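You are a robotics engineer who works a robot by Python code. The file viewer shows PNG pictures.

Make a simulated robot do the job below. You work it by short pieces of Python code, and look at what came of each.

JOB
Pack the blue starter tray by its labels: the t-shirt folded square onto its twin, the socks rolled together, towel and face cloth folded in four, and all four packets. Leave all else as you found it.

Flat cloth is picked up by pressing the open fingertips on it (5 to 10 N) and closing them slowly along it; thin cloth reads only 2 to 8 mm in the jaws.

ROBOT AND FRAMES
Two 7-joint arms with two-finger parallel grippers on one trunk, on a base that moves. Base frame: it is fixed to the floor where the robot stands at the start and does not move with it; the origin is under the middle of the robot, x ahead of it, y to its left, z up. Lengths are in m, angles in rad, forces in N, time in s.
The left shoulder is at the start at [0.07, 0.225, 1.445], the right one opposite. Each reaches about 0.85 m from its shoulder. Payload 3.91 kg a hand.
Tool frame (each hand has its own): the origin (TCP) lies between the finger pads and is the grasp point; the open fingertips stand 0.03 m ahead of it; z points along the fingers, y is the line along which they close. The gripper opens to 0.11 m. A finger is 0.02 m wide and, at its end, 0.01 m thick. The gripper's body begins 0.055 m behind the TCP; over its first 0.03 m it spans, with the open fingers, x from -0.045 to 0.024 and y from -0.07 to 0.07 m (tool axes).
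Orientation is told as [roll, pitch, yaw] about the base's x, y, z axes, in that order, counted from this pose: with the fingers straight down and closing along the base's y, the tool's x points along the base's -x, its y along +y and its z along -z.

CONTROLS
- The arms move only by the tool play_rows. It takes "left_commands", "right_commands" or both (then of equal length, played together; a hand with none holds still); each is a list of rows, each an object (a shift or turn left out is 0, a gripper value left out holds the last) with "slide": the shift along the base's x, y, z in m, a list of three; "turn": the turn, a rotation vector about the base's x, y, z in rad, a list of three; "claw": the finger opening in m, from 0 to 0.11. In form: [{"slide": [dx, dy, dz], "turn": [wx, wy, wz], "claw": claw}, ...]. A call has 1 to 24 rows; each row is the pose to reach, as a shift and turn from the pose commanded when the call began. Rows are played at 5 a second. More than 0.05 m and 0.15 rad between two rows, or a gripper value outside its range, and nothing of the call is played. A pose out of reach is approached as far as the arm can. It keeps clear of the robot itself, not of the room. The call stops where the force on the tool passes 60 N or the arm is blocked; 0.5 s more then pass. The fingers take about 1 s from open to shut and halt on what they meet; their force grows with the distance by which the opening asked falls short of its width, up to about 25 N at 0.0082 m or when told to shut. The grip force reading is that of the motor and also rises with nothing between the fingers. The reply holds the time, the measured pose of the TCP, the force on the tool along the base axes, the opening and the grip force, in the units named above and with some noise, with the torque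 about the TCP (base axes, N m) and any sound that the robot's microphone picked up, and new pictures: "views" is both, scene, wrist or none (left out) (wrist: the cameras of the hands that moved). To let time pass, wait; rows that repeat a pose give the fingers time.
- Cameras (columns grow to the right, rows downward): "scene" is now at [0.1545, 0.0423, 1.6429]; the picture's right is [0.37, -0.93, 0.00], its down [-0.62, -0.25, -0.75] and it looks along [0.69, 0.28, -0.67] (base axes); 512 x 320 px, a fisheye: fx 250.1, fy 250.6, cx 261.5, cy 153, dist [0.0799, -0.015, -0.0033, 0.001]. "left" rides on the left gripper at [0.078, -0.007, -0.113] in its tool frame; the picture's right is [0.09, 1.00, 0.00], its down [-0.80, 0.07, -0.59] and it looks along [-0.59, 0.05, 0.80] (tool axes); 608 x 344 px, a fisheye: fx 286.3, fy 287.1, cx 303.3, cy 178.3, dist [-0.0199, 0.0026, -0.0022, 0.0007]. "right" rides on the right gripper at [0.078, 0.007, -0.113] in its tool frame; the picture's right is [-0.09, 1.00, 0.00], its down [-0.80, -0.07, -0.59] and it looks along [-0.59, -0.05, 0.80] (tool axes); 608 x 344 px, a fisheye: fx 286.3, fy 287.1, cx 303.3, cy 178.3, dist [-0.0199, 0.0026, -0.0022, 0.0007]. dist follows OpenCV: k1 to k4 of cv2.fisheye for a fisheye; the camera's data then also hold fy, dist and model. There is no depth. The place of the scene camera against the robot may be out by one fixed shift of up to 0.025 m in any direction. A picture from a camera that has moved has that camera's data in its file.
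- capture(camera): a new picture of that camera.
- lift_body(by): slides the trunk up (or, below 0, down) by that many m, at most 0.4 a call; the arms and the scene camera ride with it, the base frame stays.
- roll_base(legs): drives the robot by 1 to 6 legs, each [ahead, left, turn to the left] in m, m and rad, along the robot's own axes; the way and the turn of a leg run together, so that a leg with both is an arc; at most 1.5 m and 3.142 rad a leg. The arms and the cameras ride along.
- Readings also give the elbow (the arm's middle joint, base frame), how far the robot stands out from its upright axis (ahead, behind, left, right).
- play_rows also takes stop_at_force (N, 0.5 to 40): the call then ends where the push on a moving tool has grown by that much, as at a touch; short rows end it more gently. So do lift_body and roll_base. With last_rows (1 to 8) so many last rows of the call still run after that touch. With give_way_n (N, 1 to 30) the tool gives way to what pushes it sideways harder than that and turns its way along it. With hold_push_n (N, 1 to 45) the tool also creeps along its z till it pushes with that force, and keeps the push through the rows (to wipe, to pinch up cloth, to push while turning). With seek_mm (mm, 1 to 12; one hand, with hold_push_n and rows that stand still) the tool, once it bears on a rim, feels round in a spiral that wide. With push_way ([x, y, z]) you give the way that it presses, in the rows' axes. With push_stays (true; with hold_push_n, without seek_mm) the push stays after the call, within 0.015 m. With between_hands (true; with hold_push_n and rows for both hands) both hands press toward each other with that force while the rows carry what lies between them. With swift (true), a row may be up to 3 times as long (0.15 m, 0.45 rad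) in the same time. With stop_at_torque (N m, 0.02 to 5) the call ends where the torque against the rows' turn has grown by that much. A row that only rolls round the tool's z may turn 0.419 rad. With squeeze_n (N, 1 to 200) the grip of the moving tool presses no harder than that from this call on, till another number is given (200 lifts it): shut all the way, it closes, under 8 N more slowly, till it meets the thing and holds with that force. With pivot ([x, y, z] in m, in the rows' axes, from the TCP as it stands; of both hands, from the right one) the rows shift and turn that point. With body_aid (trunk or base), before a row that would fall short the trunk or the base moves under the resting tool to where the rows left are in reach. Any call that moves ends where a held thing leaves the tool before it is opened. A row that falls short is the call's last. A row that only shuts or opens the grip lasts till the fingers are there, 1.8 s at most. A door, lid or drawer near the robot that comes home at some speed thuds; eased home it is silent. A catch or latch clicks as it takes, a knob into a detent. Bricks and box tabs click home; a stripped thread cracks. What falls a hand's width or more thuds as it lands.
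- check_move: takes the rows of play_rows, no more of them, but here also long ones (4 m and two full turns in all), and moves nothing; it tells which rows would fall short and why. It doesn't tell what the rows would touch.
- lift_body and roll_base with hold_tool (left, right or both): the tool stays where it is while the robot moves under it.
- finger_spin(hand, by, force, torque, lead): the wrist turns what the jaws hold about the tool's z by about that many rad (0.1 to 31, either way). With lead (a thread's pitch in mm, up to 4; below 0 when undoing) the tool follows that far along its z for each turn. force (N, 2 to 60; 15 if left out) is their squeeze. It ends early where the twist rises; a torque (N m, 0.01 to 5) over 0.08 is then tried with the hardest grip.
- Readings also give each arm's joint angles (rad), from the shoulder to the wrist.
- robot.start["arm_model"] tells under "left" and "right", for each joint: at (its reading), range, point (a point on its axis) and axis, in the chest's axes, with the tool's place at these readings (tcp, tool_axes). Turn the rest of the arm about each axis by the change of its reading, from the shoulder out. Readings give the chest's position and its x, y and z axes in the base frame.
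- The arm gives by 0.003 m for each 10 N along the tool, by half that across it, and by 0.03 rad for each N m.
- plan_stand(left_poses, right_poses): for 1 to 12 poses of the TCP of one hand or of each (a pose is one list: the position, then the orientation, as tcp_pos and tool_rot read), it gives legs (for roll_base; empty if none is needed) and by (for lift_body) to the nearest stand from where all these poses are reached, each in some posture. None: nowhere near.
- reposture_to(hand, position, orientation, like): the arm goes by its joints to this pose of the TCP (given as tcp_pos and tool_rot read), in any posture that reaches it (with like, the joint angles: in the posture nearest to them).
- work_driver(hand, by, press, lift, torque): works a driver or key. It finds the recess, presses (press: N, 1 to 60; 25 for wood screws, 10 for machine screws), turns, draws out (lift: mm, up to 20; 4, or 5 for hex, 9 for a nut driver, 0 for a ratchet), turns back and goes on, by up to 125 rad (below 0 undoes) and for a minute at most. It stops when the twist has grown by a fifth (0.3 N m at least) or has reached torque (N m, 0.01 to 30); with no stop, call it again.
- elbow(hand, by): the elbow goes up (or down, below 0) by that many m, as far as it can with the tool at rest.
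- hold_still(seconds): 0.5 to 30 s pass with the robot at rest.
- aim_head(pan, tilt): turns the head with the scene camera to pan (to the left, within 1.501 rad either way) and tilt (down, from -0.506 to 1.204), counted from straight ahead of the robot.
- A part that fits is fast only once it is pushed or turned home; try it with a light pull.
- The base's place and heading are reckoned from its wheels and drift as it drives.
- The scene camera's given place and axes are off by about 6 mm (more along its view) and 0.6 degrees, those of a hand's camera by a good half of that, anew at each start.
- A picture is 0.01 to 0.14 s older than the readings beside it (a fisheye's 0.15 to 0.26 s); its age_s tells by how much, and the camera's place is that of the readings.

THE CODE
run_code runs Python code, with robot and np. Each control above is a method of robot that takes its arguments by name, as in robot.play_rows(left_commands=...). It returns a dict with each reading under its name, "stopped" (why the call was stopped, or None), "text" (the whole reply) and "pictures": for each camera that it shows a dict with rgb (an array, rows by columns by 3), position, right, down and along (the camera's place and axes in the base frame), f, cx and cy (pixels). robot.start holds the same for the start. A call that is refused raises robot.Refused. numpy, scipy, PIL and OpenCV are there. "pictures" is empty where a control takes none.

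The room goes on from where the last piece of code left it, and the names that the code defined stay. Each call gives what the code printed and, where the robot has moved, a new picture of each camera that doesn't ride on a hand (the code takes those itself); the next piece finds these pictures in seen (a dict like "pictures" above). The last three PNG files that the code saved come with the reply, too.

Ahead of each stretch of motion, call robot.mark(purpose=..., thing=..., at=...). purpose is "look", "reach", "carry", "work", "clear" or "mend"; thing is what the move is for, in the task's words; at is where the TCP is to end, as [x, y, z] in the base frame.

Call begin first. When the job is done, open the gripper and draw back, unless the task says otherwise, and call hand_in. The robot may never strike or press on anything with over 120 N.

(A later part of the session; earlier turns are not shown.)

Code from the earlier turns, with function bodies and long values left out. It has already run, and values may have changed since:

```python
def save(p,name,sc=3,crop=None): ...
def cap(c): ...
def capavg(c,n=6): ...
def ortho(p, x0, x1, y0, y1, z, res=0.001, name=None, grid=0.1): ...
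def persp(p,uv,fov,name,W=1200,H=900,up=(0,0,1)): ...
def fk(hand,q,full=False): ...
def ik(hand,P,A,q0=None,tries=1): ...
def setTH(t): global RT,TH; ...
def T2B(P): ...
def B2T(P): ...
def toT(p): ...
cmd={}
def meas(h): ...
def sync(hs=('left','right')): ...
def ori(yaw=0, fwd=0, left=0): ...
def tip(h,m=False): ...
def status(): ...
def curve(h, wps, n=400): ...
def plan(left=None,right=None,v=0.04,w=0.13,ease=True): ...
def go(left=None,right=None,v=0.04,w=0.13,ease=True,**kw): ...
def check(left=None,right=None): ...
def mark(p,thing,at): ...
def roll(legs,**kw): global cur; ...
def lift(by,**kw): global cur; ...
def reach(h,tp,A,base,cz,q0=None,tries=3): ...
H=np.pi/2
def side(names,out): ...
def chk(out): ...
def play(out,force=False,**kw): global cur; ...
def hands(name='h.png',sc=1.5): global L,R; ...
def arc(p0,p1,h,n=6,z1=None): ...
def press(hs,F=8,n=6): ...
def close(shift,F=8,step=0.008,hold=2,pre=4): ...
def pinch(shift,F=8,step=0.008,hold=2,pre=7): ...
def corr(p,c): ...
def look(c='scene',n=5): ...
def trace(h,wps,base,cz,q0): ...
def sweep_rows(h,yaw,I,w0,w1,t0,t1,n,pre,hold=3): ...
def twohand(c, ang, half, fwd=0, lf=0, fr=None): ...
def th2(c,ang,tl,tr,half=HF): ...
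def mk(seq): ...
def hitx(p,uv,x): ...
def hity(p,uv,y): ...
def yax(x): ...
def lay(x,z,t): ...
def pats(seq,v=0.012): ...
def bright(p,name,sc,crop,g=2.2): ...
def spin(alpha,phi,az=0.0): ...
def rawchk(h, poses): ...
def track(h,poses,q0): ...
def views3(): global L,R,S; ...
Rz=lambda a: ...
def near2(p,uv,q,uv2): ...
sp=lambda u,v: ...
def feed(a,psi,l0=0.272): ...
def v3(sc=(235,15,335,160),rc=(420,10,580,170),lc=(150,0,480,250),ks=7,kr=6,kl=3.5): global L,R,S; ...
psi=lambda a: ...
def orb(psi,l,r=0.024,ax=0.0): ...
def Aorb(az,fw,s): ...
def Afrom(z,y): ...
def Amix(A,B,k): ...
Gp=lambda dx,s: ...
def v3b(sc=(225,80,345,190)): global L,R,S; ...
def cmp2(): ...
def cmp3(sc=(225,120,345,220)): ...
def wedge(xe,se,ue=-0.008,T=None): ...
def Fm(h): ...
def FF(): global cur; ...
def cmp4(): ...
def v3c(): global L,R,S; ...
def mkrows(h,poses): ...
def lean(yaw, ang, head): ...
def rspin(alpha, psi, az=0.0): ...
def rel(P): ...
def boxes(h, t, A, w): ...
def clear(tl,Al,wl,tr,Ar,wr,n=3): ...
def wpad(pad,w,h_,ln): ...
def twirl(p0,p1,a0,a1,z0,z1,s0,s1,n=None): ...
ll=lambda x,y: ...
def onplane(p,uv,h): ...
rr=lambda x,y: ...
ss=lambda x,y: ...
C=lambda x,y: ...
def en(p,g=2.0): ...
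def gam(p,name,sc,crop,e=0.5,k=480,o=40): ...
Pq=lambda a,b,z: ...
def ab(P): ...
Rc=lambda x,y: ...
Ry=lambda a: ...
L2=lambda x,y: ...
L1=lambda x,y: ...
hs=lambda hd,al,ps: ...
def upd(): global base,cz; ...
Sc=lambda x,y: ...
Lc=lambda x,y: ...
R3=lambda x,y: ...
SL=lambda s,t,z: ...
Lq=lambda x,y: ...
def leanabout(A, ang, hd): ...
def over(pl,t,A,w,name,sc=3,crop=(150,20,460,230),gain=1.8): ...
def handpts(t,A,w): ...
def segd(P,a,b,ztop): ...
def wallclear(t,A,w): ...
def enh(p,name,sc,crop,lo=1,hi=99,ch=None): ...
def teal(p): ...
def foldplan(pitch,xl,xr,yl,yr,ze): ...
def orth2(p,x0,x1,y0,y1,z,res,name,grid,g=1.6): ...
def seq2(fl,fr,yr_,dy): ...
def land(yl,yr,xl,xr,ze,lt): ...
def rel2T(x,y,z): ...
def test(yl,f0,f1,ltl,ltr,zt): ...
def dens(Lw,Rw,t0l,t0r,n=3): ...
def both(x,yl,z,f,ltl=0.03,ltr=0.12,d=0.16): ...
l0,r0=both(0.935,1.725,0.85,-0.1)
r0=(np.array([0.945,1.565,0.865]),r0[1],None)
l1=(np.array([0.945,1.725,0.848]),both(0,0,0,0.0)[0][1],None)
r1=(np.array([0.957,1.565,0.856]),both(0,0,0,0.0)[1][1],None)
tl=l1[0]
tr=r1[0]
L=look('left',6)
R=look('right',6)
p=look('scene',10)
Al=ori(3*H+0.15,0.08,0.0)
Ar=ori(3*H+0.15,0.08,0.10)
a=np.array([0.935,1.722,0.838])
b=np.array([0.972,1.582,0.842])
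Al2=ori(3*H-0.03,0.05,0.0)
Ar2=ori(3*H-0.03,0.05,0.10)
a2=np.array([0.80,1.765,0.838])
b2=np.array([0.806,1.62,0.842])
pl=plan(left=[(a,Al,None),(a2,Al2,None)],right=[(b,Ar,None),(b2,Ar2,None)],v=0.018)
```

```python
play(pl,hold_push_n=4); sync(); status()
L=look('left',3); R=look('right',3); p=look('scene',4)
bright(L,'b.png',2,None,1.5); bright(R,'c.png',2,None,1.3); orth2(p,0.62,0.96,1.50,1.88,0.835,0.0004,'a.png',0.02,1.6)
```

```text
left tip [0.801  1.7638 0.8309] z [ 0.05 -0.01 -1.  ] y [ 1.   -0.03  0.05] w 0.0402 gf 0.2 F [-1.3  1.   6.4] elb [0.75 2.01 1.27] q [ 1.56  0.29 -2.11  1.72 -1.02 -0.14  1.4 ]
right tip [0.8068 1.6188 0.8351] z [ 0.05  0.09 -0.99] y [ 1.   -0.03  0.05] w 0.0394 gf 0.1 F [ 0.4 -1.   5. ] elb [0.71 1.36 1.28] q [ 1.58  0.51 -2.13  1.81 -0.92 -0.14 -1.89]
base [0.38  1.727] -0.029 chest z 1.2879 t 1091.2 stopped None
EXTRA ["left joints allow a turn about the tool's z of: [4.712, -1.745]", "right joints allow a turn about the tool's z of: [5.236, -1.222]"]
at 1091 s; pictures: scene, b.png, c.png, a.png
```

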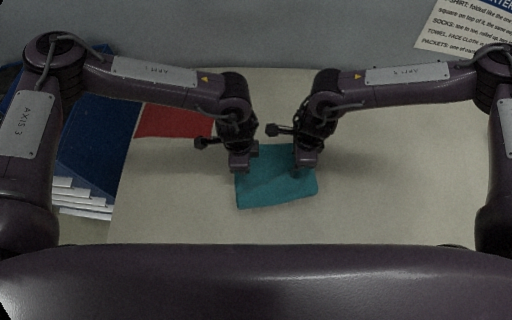

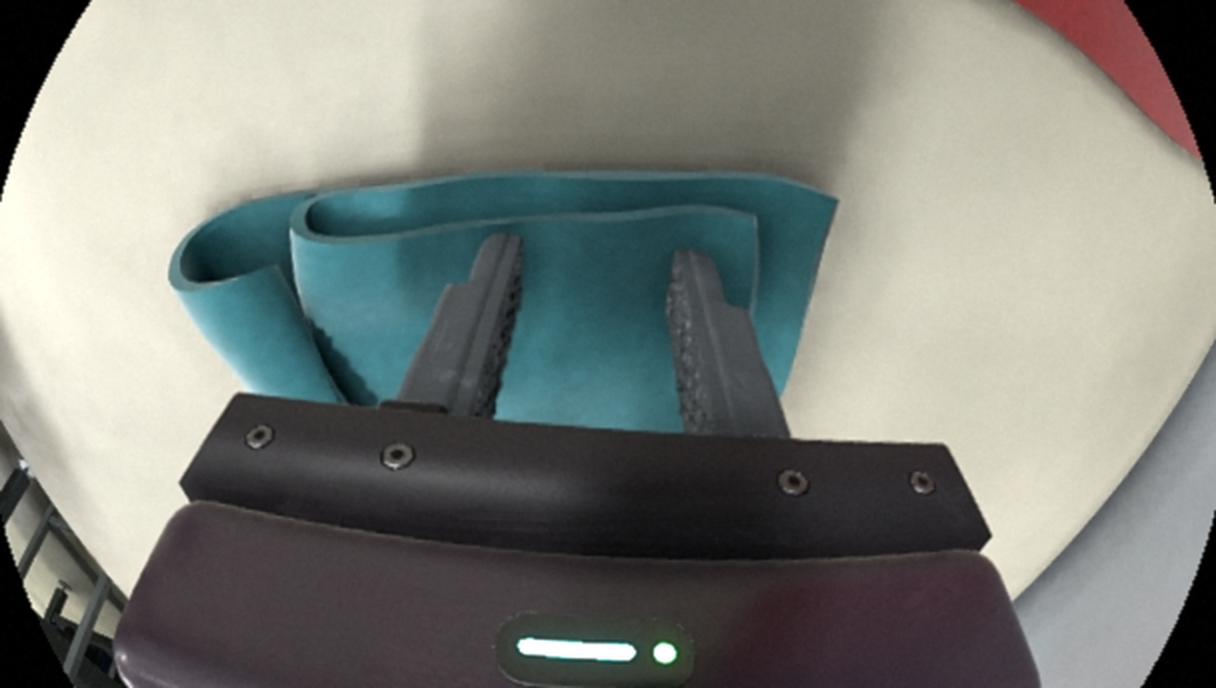

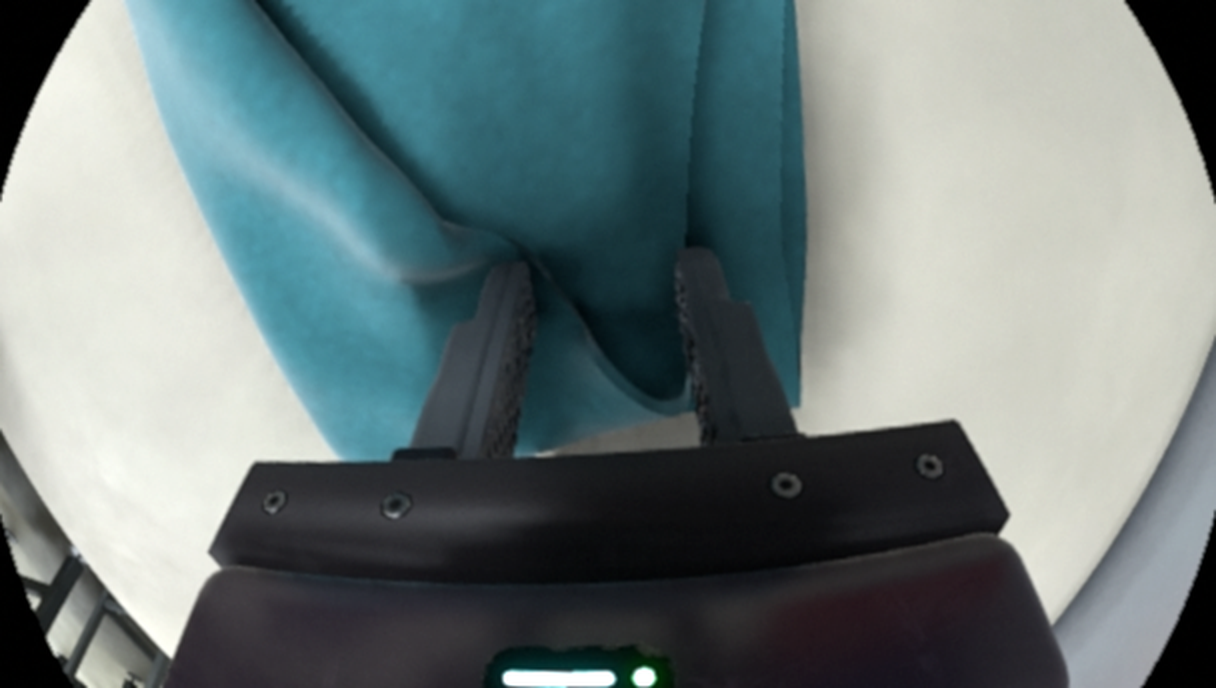

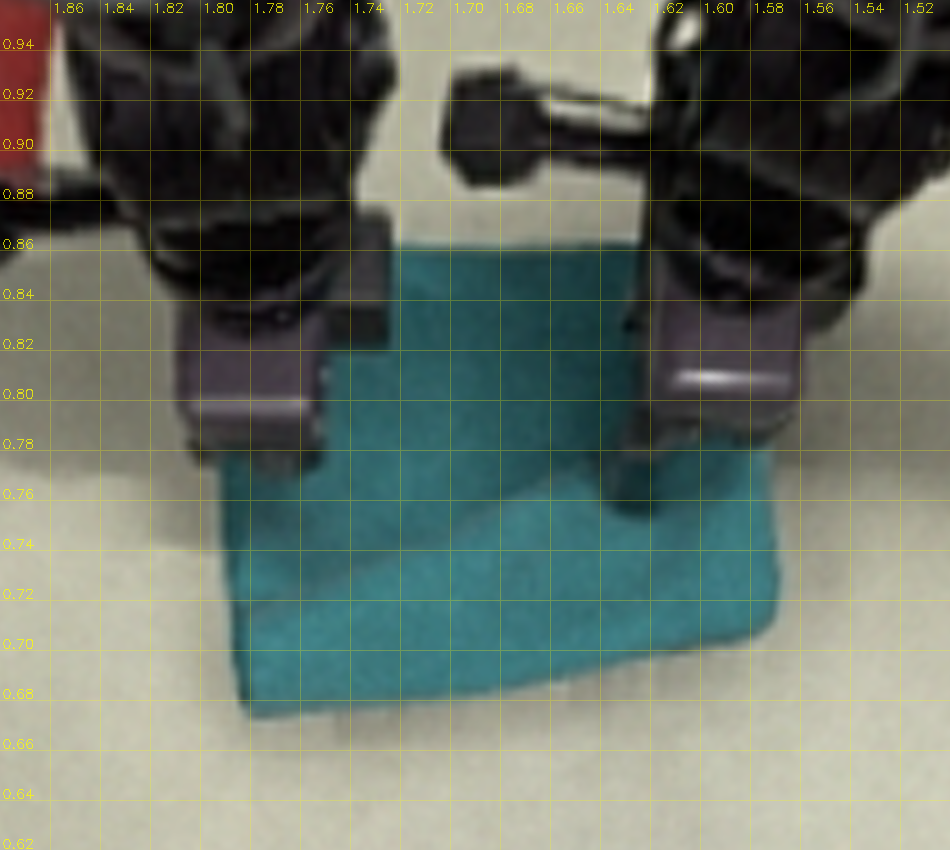

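```python
Al=ori(3*H-0.0,-0.12,-0.03); Ar=ori(3*H-0.0,-0.12,0.10)
tl=tip('left'); tr=tip('right')
go(left=[(tl+[0.003,0,0.02],None,0.04),(np.array([0.865,1.778,0.87]),Al,0.04)],right=[(tr+[0.003,0,0.03],None,0.04),(np.array([0.865,1.61,0.875]),Ar,0.04)],v=0.02)
status()
L=look('left',4); R=look('right',4)
orth2(L,0.76,0.92,1.70,1.86,0.827,0.00022,'a.png',0.01,1.6); orth2(R,0.76,0.92,1.54,1.70,0.827,0.00022,'b.png',0.01,1.4)
```

```text
left tip [0.8644 1.7792 0.8684] z [-0.12 -0.02 -0.99] y [ 0.99 -0.01 -0.12] w 0.0406 gf 0.0 F [-1.   1.5  1.7] elb [0.76 2.   1.29] q [ 1.62  0.27 -2.08  1.44 -1.11  0.23  1.2 ]
right tip [0.8639 1.6106 0.8733] z [-0.13  0.11 -0.99] y [ 0.99  0.01 -0.12] w 0.0398 gf 0.0 F [-1.9 -0.3  1.6] elb [0.73 1.38 1.3 ] q [ 1.64  0.42 -2.09  1.5  -1.06  0.26 -2.08]
base [0.38  1.727] -0.029 chest z 1.2864 t 1093.1 stopped None
EXTRA ["left joints allow a turn about the tool's z of: [4.538, -1.92]", "right joints allow a turn about the tool's z of: [5.236, -1.222]"]
at 1093 s; pictures: scene, a.png, b.png
```

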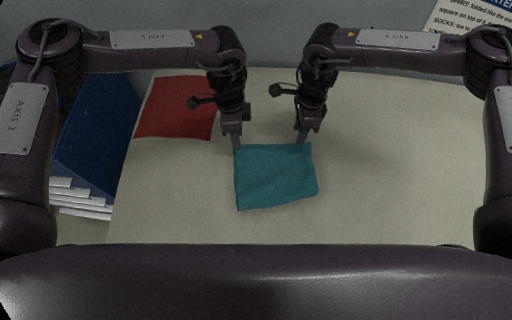

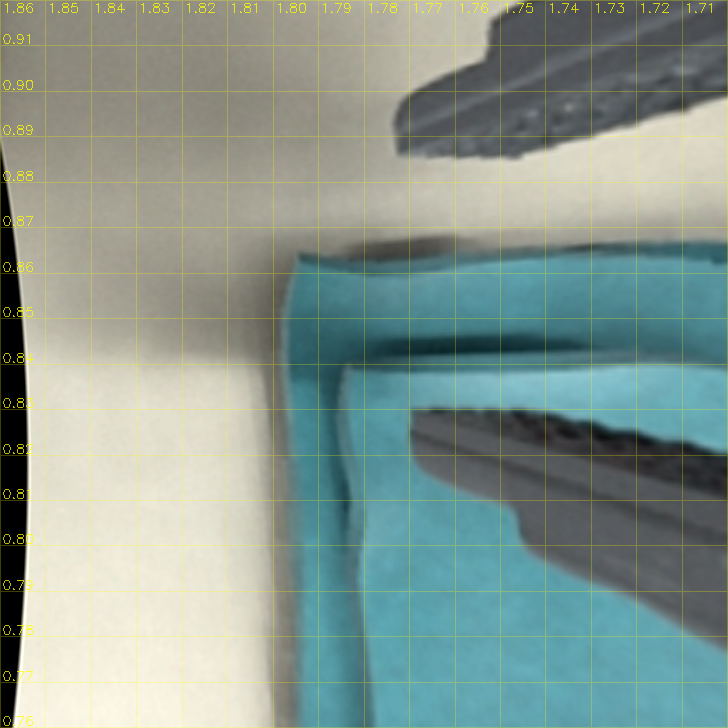

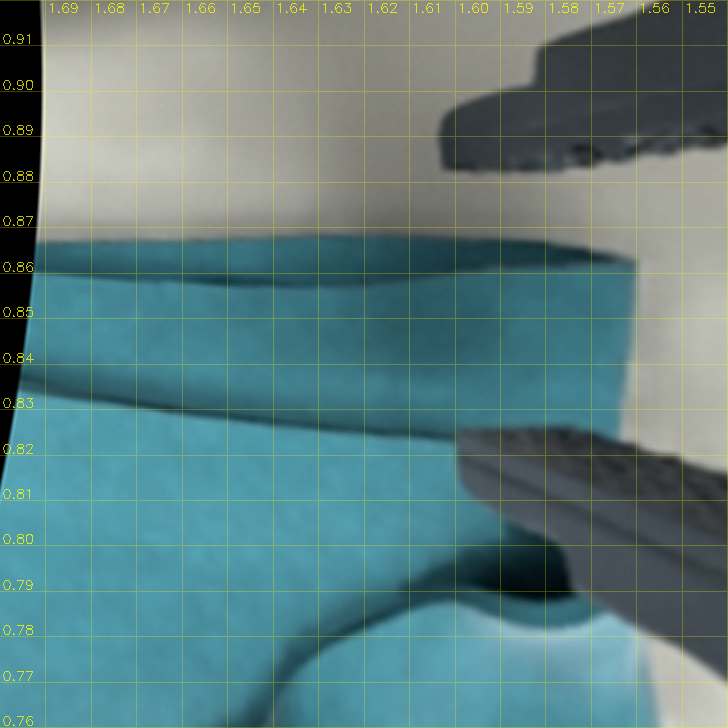

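```python
a0=np.array([0.880,1.773,0.829]); b0=np.array([0.863,1.602,0.832])
a1=np.array([0.851,1.773,0.828]); b1=np.array([0.853,1.602,0.830])
pl=plan(left=[(a0+[0,0,0.02],Al,0.04),(a0,Al,0.04),(a1,Al,0.04)],right=[(b0+[0,0,0.022],Ar,0.04),(b0,Ar,0.04),(b1,Ar,0.04)],v=0.012)
print(chk(pl)); play(pl); status()
L=look('left',3); R=look('right',3)
bright(L,'b.png',4,(170,0,450,230),1.6); bright(R,'c.png',4,(170,0,450,230),1.4)
```

```text
every row is in reach
left tip [0.8501 1.7738 0.8263] z [-0.12 -0.02 -0.99] y [ 0.99 -0.01 -0.12] w 0.0406 gf 0.0 F [-1.6 -0.3  0. ] elb [0.76 2.   1.26] q [ 1.53  0.25 -2.09  1.4  -1.06  0.16  1.2 ]
right tip [0.852  1.6021 0.8279] z [-0.12  0.11 -0.99] y [ 0.99  0.01 -0.12] w 0.0398 gf 0.1 F [-1.7  1.7  0.6] elb [0.72 1.38 1.27] q [ 1.56  0.42 -2.12  1.47 -0.98  0.2  -2.1 ]
base [0.38  1.727] -0.029 chest z 1.2864 t 1095.3 stopped None
EXTRA ["left joints allow a turn about the tool's z of: [4.538, -2.094]", "right joints allow a turn about the tool's z of: [5.411, -1.047]"]
at 1095 s; pictures: scene, b.png, c.png
```

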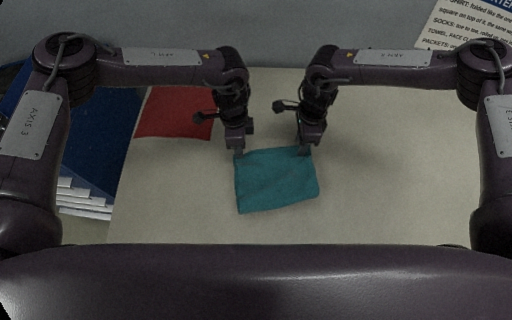

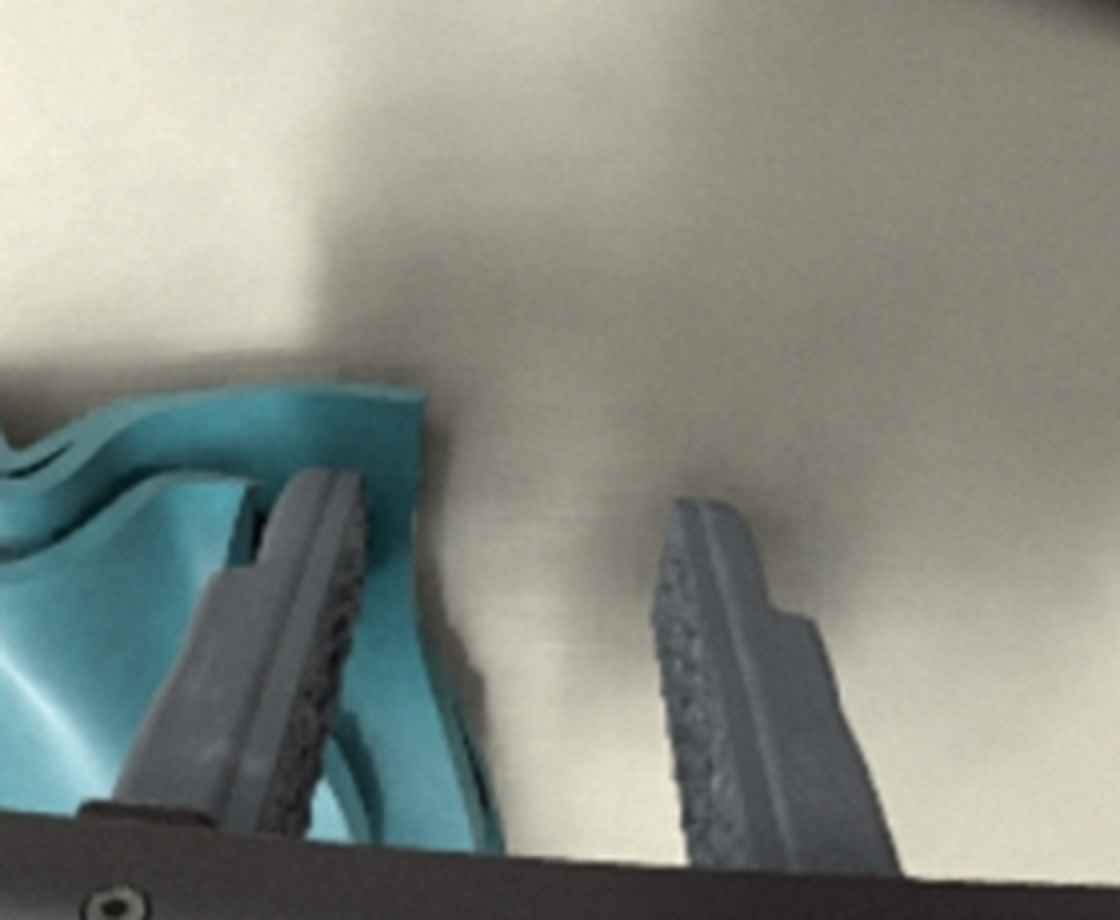

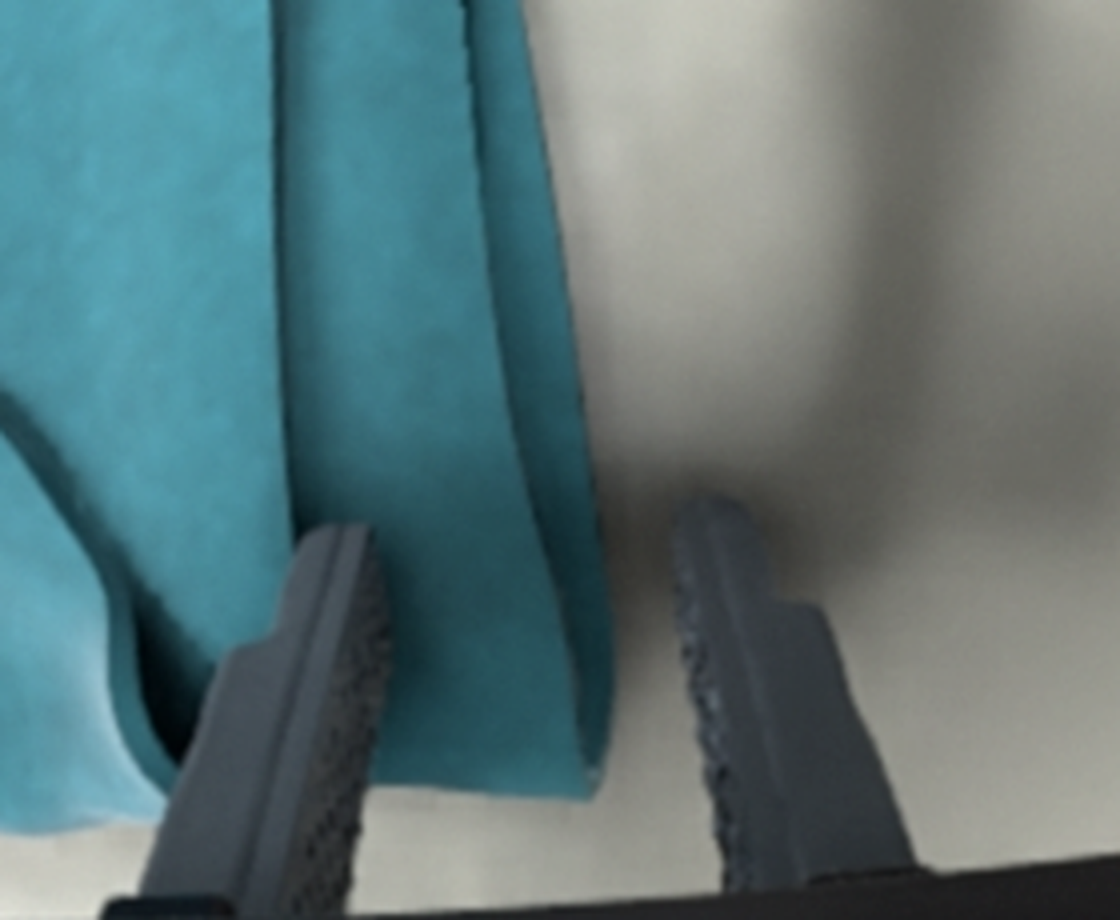

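```python
a1=np.array([0.849,1.773,0.8335])
go(left=[(a1,Al,0.04)],v=0.004)
status()
L=look('left',3)
bright(L,'b.png',4,(100,0,450,230),1.6)
```

```text
left tip [0.8481 1.7738 0.8311] z [-0.12 -0.02 -0.99] y [ 0.99 -0.01 -0.12] w 0.0406 gf 0.2 F [-0.1 -0.7 -1.1] elb [0.76 2.   1.27] q [ 1.54  0.26 -2.09  1.42 -1.07  0.16  1.21]
right tip [0.8521 1.6021 0.828 ] z [-0.12  0.11 -0.99] y [ 0.99  0.01 -0.12] w 0.0398 gf 0.0 F [-1.7  1.6  0.5] elb [0.72 1.38 1.27] q [ 1.56  0.42 -2.12  1.47 -0.98  0.2  -2.1 ]
base [0.38  1.727] -0.029 chest z 1.2864 t 1096.4 stopped None
EXTRA ["left joints allow a turn about the tool's z of: [4.538, -1.92]"]
at 1096 s; pictures: scene, b.png
```

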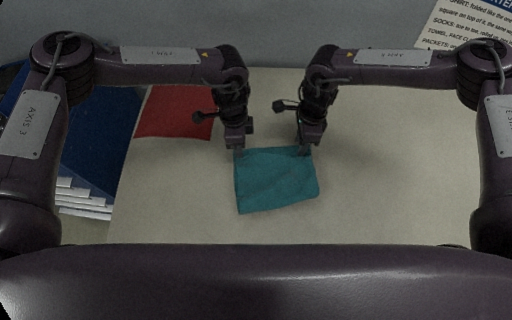

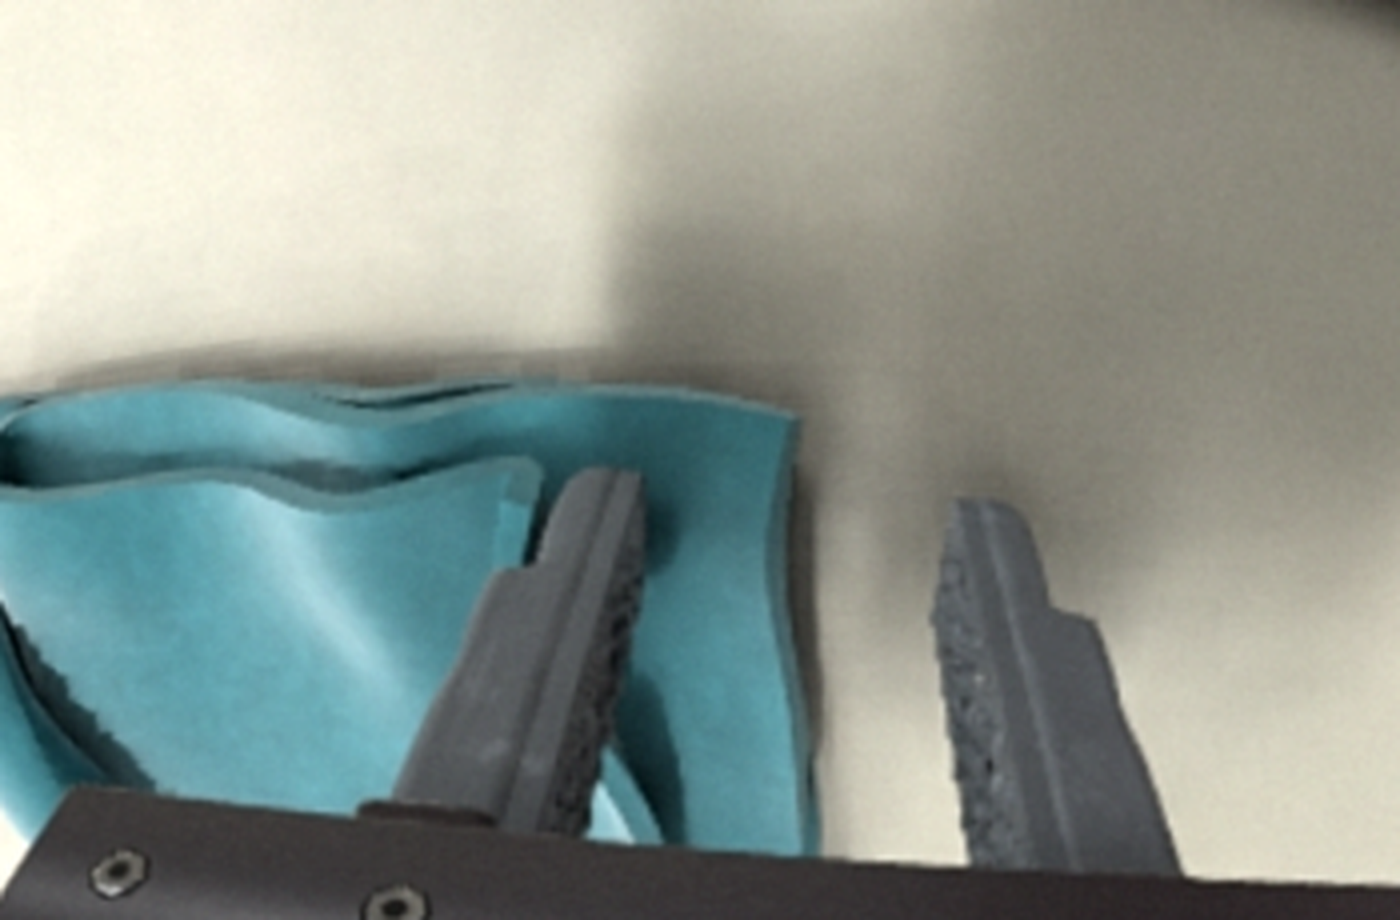

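```python
a1=np.array([0.842,1.773,0.8335])
go(left=[(a1,Al,0.04),(a1+[0,0,-0.005],Al,0.04)],v=0.004)
r=pinch({'left':np.array([-0.016,0,0]),'right':np.array([-0.014,0,0])},F=6,pre=5)
status()
L=look('left',3); R=look('right',3)
bright(L,'b.png',4,(170,0,450,230),1.6); bright(R,'c.png',4,(170,0,450,230),1.4)
```

```text
left tip [0.8272 1.7739 0.826 ] z [-0.12 -0.03 -0.99] y [ 0.99 -0.   -0.12] w 0.007 gf 15.7 F [-0.2  2.6  8.9] elb [0.75 2.01 1.26] q [ 1.52  0.28 -2.08  1.49 -1.06  0.11  1.24]
right tip [0.8392 1.6027 0.826 ] z [-0.12  0.1  -0.99] y [ 0.99  0.01 -0.12] w 0.0055 gf 18.0 F [ 0.3 -1.1  7.2] elb [0.72 1.38 1.27] q [ 1.55  0.44 -2.12  1.52 -0.98  0.16 -2.08]
base [0.38  1.727] -0.029 chest z 1.2865 t 1100.4 stopped None
EXTRA ["left joints allow a turn about the tool's z of: [4.538, -1.92]", "right joints allow a turn about the tool's z of: [5.236, -1.047]"]
at 1100 s; pictures: scene, b.png, c.png
```

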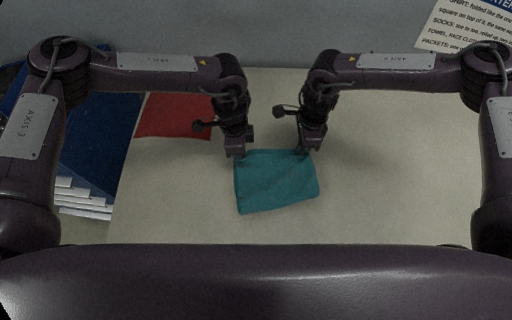

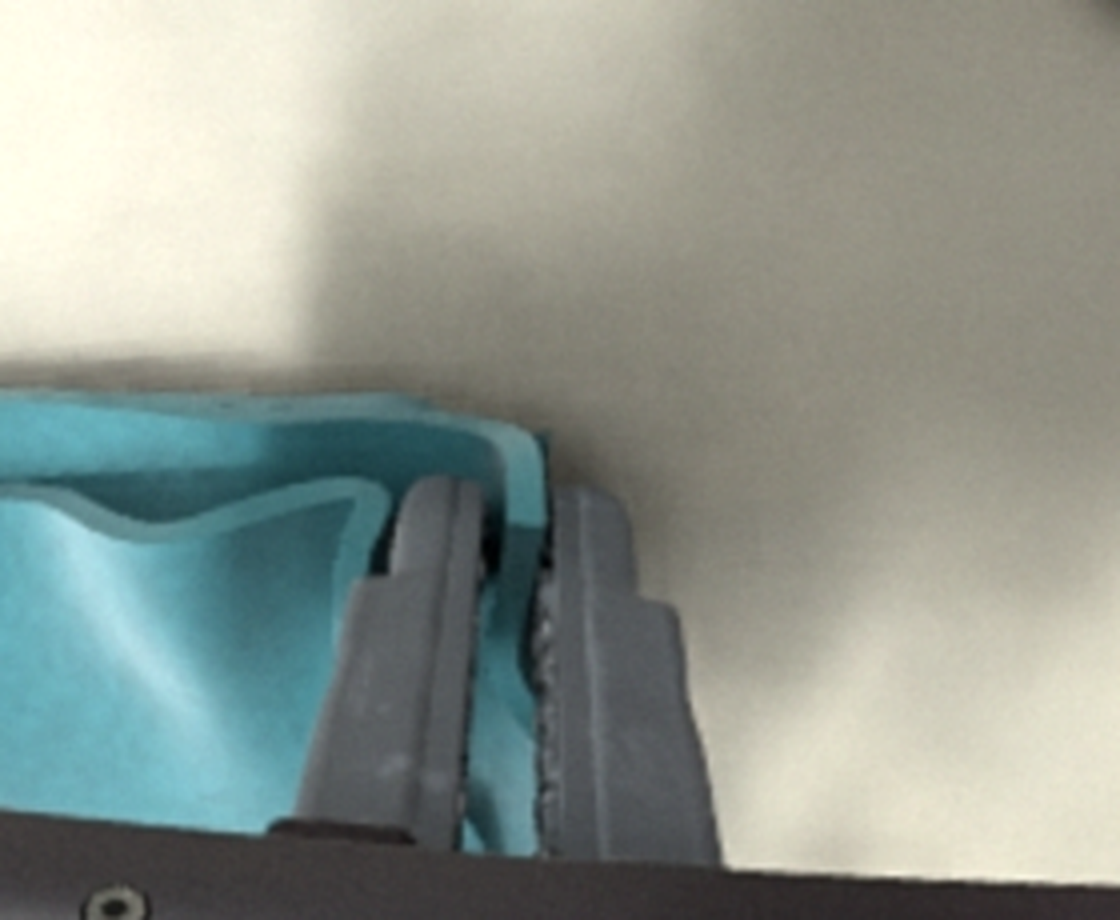

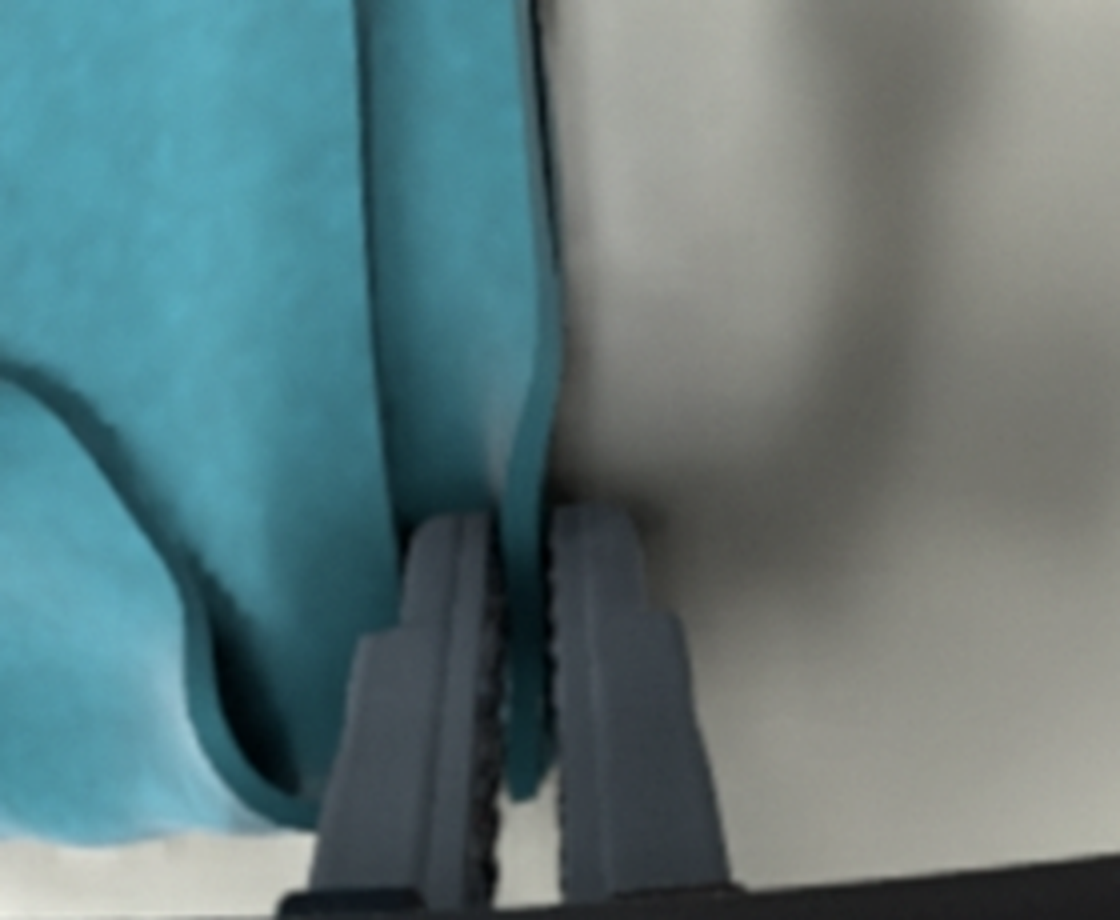

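```python
sync()
tl=tip('left'); tr=tip('right')
play({'left':[(cmd['left'][0],cmd['left'][1],0.0)],'right':[(cmd['right'][0],cmd['right'][1],0.0)]},force=True,squeeze_n=200)
status()
Al=ori(3*H,-0.05,-0.03); Ar=ori(3*H,-0.05,0.10)
go(left=[(np.array([0.825,1.774,0.885]),Al,None)],right=[(np.array([0.83,1.602,0.885]),Ar,None)],v=0.015)
status()
L=look('left',4); R=look('right',4); p=look('scene',4)
bright(L,'b.png',8,(230,50,370,190),1.8); bright(R,'c.png',6,(200,30,400,230),1.6)
```

```text
left tip [0.8272 1.774  0.826 ] z [-0.12 -0.03 -0.99] y [ 0.99 -0.   -0.12] w 0.007 gf 16.0 F [0.2 2.4 8.8] elb [0.75 2.01 1.26] q [ 1.52  0.28 -2.08  1.49 -1.06  0.12  1.24]
right tip [0.8392 1.6027 0.8261] z [-0.12  0.1  -0.99] y [ 0.99  0.   -0.12] w 0.0055 gf 18.0 F [ 0.6 -0.1  6.8] elb [0.72 1.38 1.27] q [ 1.55  0.44 -2.12  1.52 -0.98  0.16 -2.08]
base [0.38  1.727] -0.029 chest z 1.2865 t 1100.7 stopped None
EXTRA ["left joints allow a turn about the tool's z of: [4.538, -1.92]", "right joints allow a turn about the tool's z of: [5.236, -1.047]"]
left tip [0.8228 1.7731 0.8818] z [-0.05 -0.03 -1.  ] y [ 1.   -0.   -0.05] w 0.0043 gf 25.4 F [-0.9  0.9  0.3] elb [0.75 2.03 1.29] q [ 1.62  0.36 -2.    1.69 -1.13  0.05  1.34]
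right tip [0.8285 1.6011 0.8829] z [-0.06  0.1  -0.99] y [ 1.    0.01 -0.06] w 0.0051 gf 16.4 F [-1.3 -0.7 -0.9] elb [0.71 1.35 1.3 ] q [ 1.67  0.55 -2.07  1.74 -1.04  0.1  -1.99]
base [0.38  1.727] -0.029 chest z 1.2864 t 1102.8 stopped None
EXTRA ["left joints allow a turn about the tool's z of: [4.538, -1.745]", "right joints allow a turn about the tool's z of: [5.061, -1.222]"]
at 1103 s; pictures: scene, b.png, c.png
```

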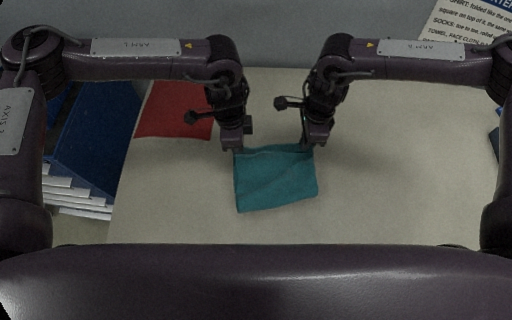

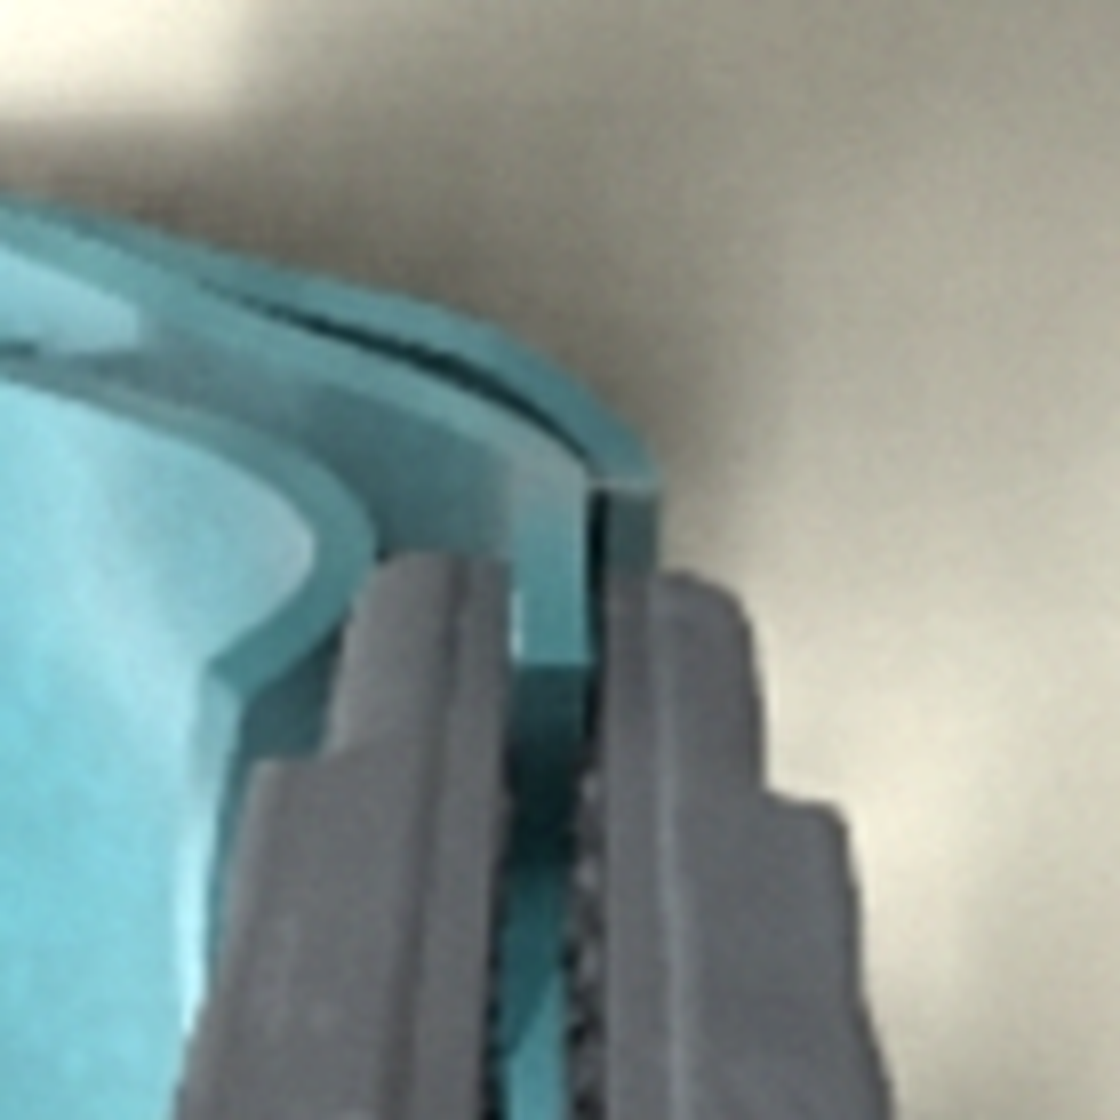

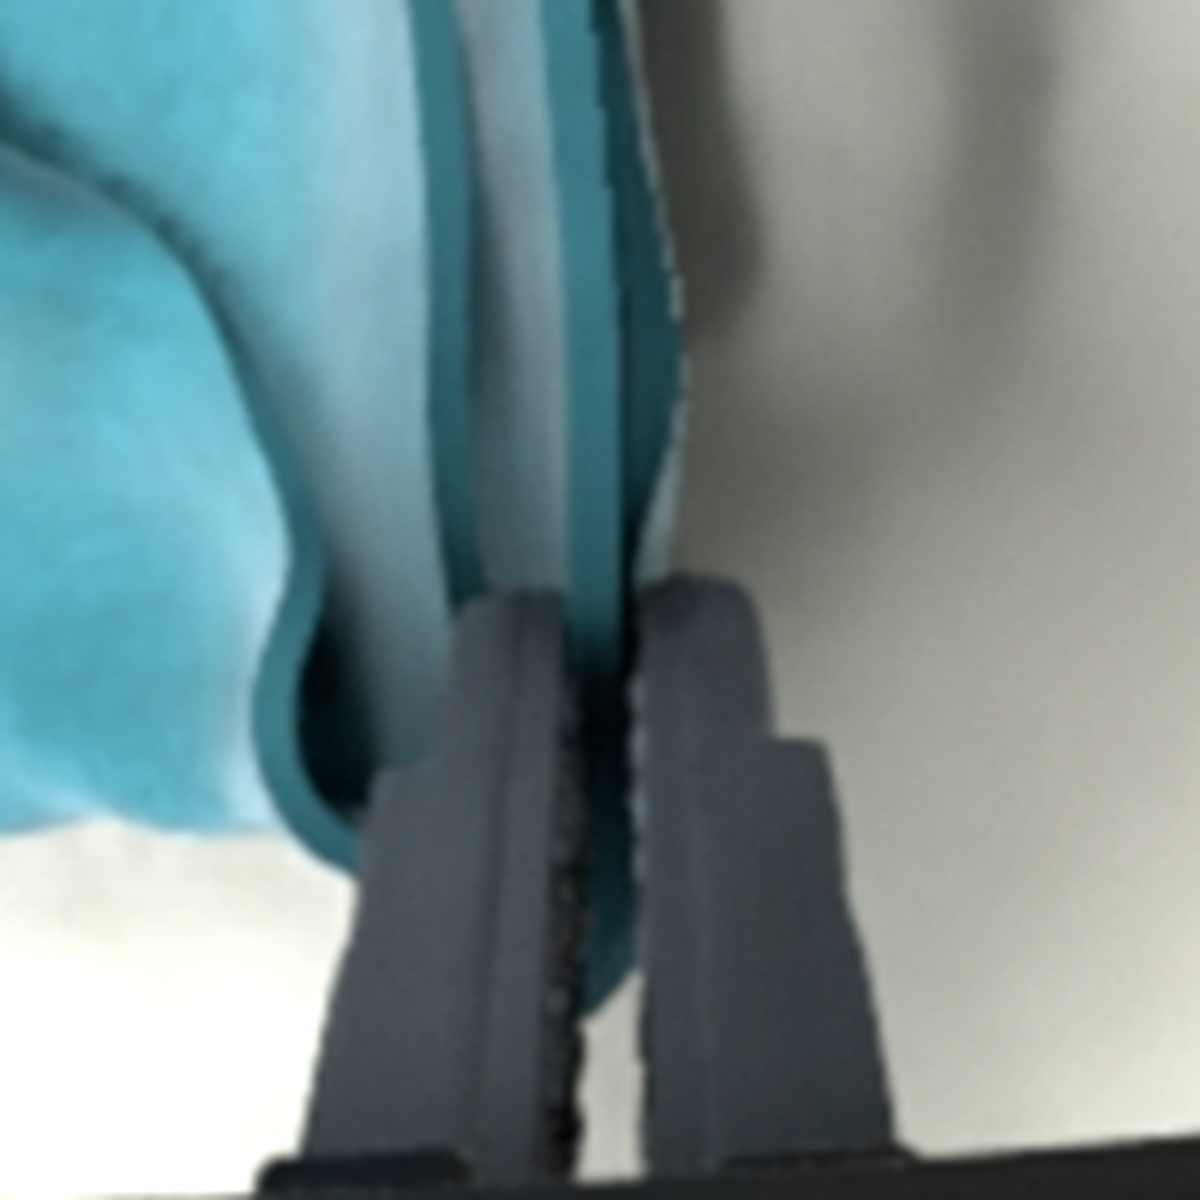

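```python
Al=ori(3*H,0.15,-0.03); Ar=ori(3*H,0.15,0.08)
mark('mend','towel',np.array([0.83,1.77,1.16]))
pl=plan(left=[(np.array([0.815,1.773,0.95]),None,None),(np.array([0.82,1.773,1.02]),Al,None)],right=[(np.array([0.818,1.602,0.95]),None,None),(np.array([0.82,1.602,1.02]),Ar,None)],v=0.018)
print(chk(pl)); play(pl); status()
L=look('left',4); R=look('right',4); p=look('scene',4)
bright(L,'b.png',4,(130,0,450,230),1.8); bright(p,'a.png',6,(180,80,360,220),1.8)
```

```text
every row is in reach
left tip [0.818  1.7719 1.0173] z [ 0.15 -0.03 -0.99] y [ 0.99 -0.    0.15] w 0.0035 gf 25.3 F [-2.   2.2 -0.8] elb [0.72 2.05 1.39] q [ 1.95  0.45 -1.91  2.02 -1.25  0.09  1.57]
right tip [0.8195 1.6014 1.0181] z [ 0.15  0.08 -0.99] y [ 0.99 -0.    0.15] w 0.0051 gf 16.0 F [-1.7  0.2 -0.6] elb [0.67 1.32 1.37] q [ 1.95  0.69 -1.92  2.09 -1.22  0.07 -1.78]
base [0.38  1.727] -0.029 chest z 1.288 t 1105.2 stopped None
EXTRA ["left joints allow a turn about the tool's z of: [4.887, -1.396]", "right joints allow a turn about the tool's z of: [4.712, -1.222]"]
at 1106 s; pictures: scene, b.png, a.png
```

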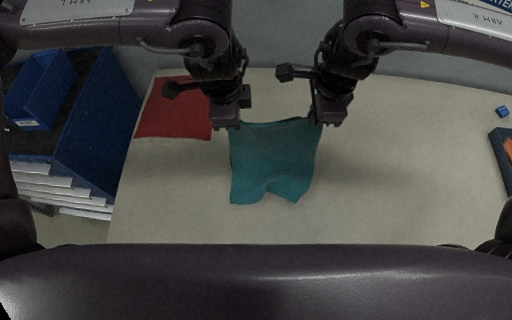

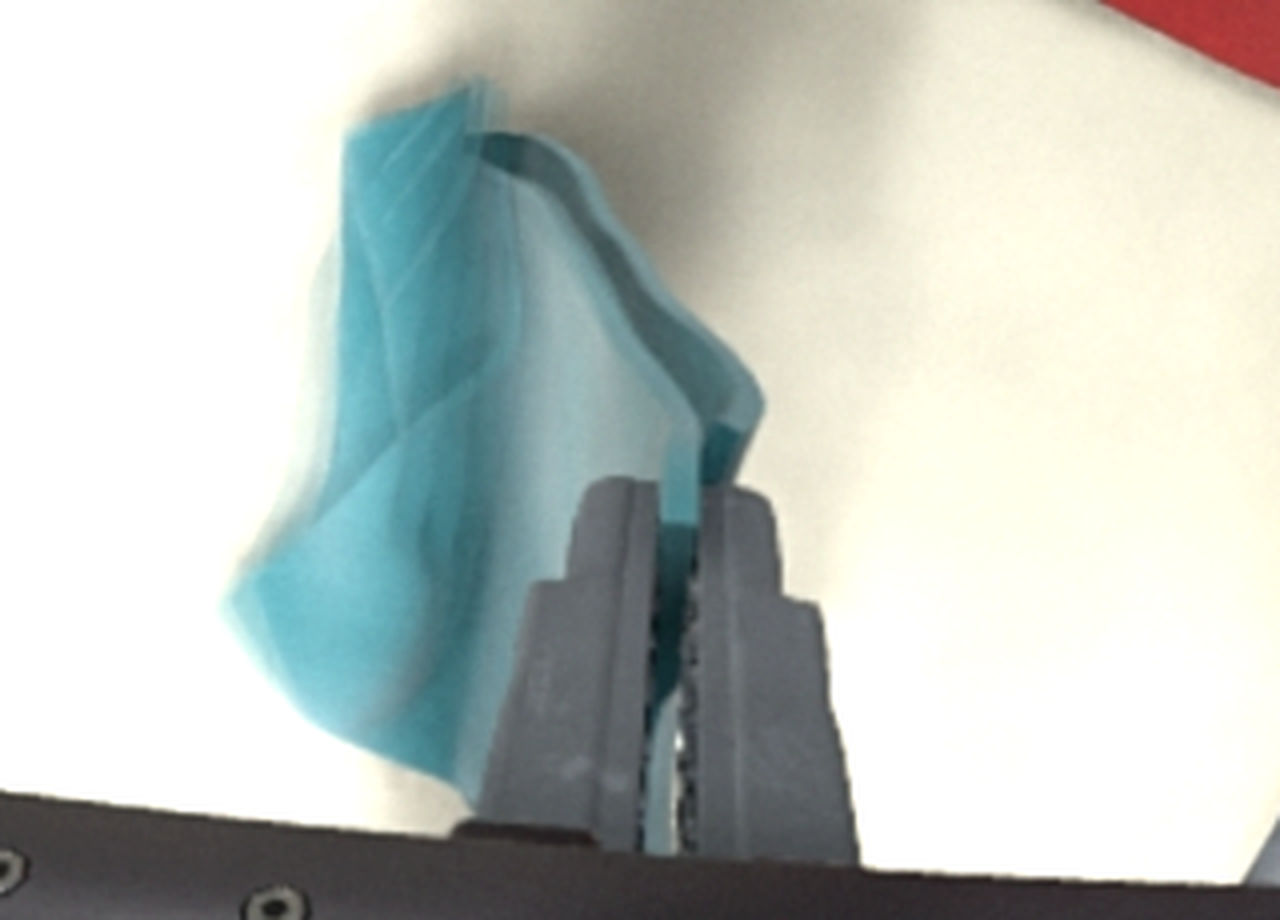

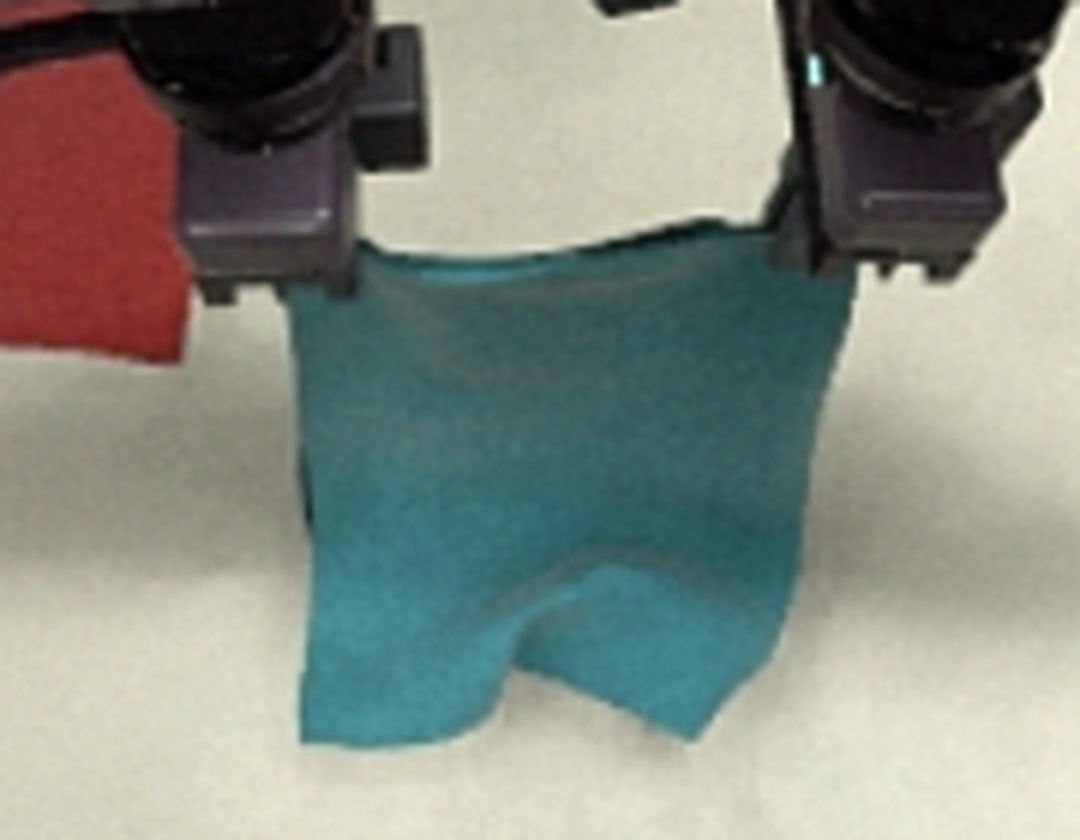

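```python
lift(0.125); upd(); sync(); status()
robot.hold_still(seconds=0.6)
L=look('left',3); R=look('right',3); p=look('scene',4)
bright(L,'b.png',4,(130,0,450,230),1.8); bright(p,'a.png',6,(180,80,360,220),1.8); bright(R,'c.png',2,None,1.5)
```

```text
left tip [0.8182 1.7718 1.1407] z [ 0.15 -0.03 -0.99] y [ 0.99 -0.    0.15] w 0.0035 gf 25.5 F [-1.  2. -1.] elb [0.72 2.05 1.51] q [ 1.96  0.44 -1.91  2.02 -1.24  0.09  1.58]
right tip [0.8194 1.6011 1.1418] z [ 0.14  0.08 -0.99] y [ 0.99 -0.    0.14] w 0.0051 gf 16.0 F [-1.5 -0.1 -0.2] elb [0.67 1.32 1.5 ] q [ 1.96  0.69 -1.94  2.09 -1.22  0.07 -1.78]
base [0.38  1.727] -0.029 chest z 1.4123 t 1108.3 stopped None
at 1110 s; pictures: scene, b.png, a.png, c.png
```

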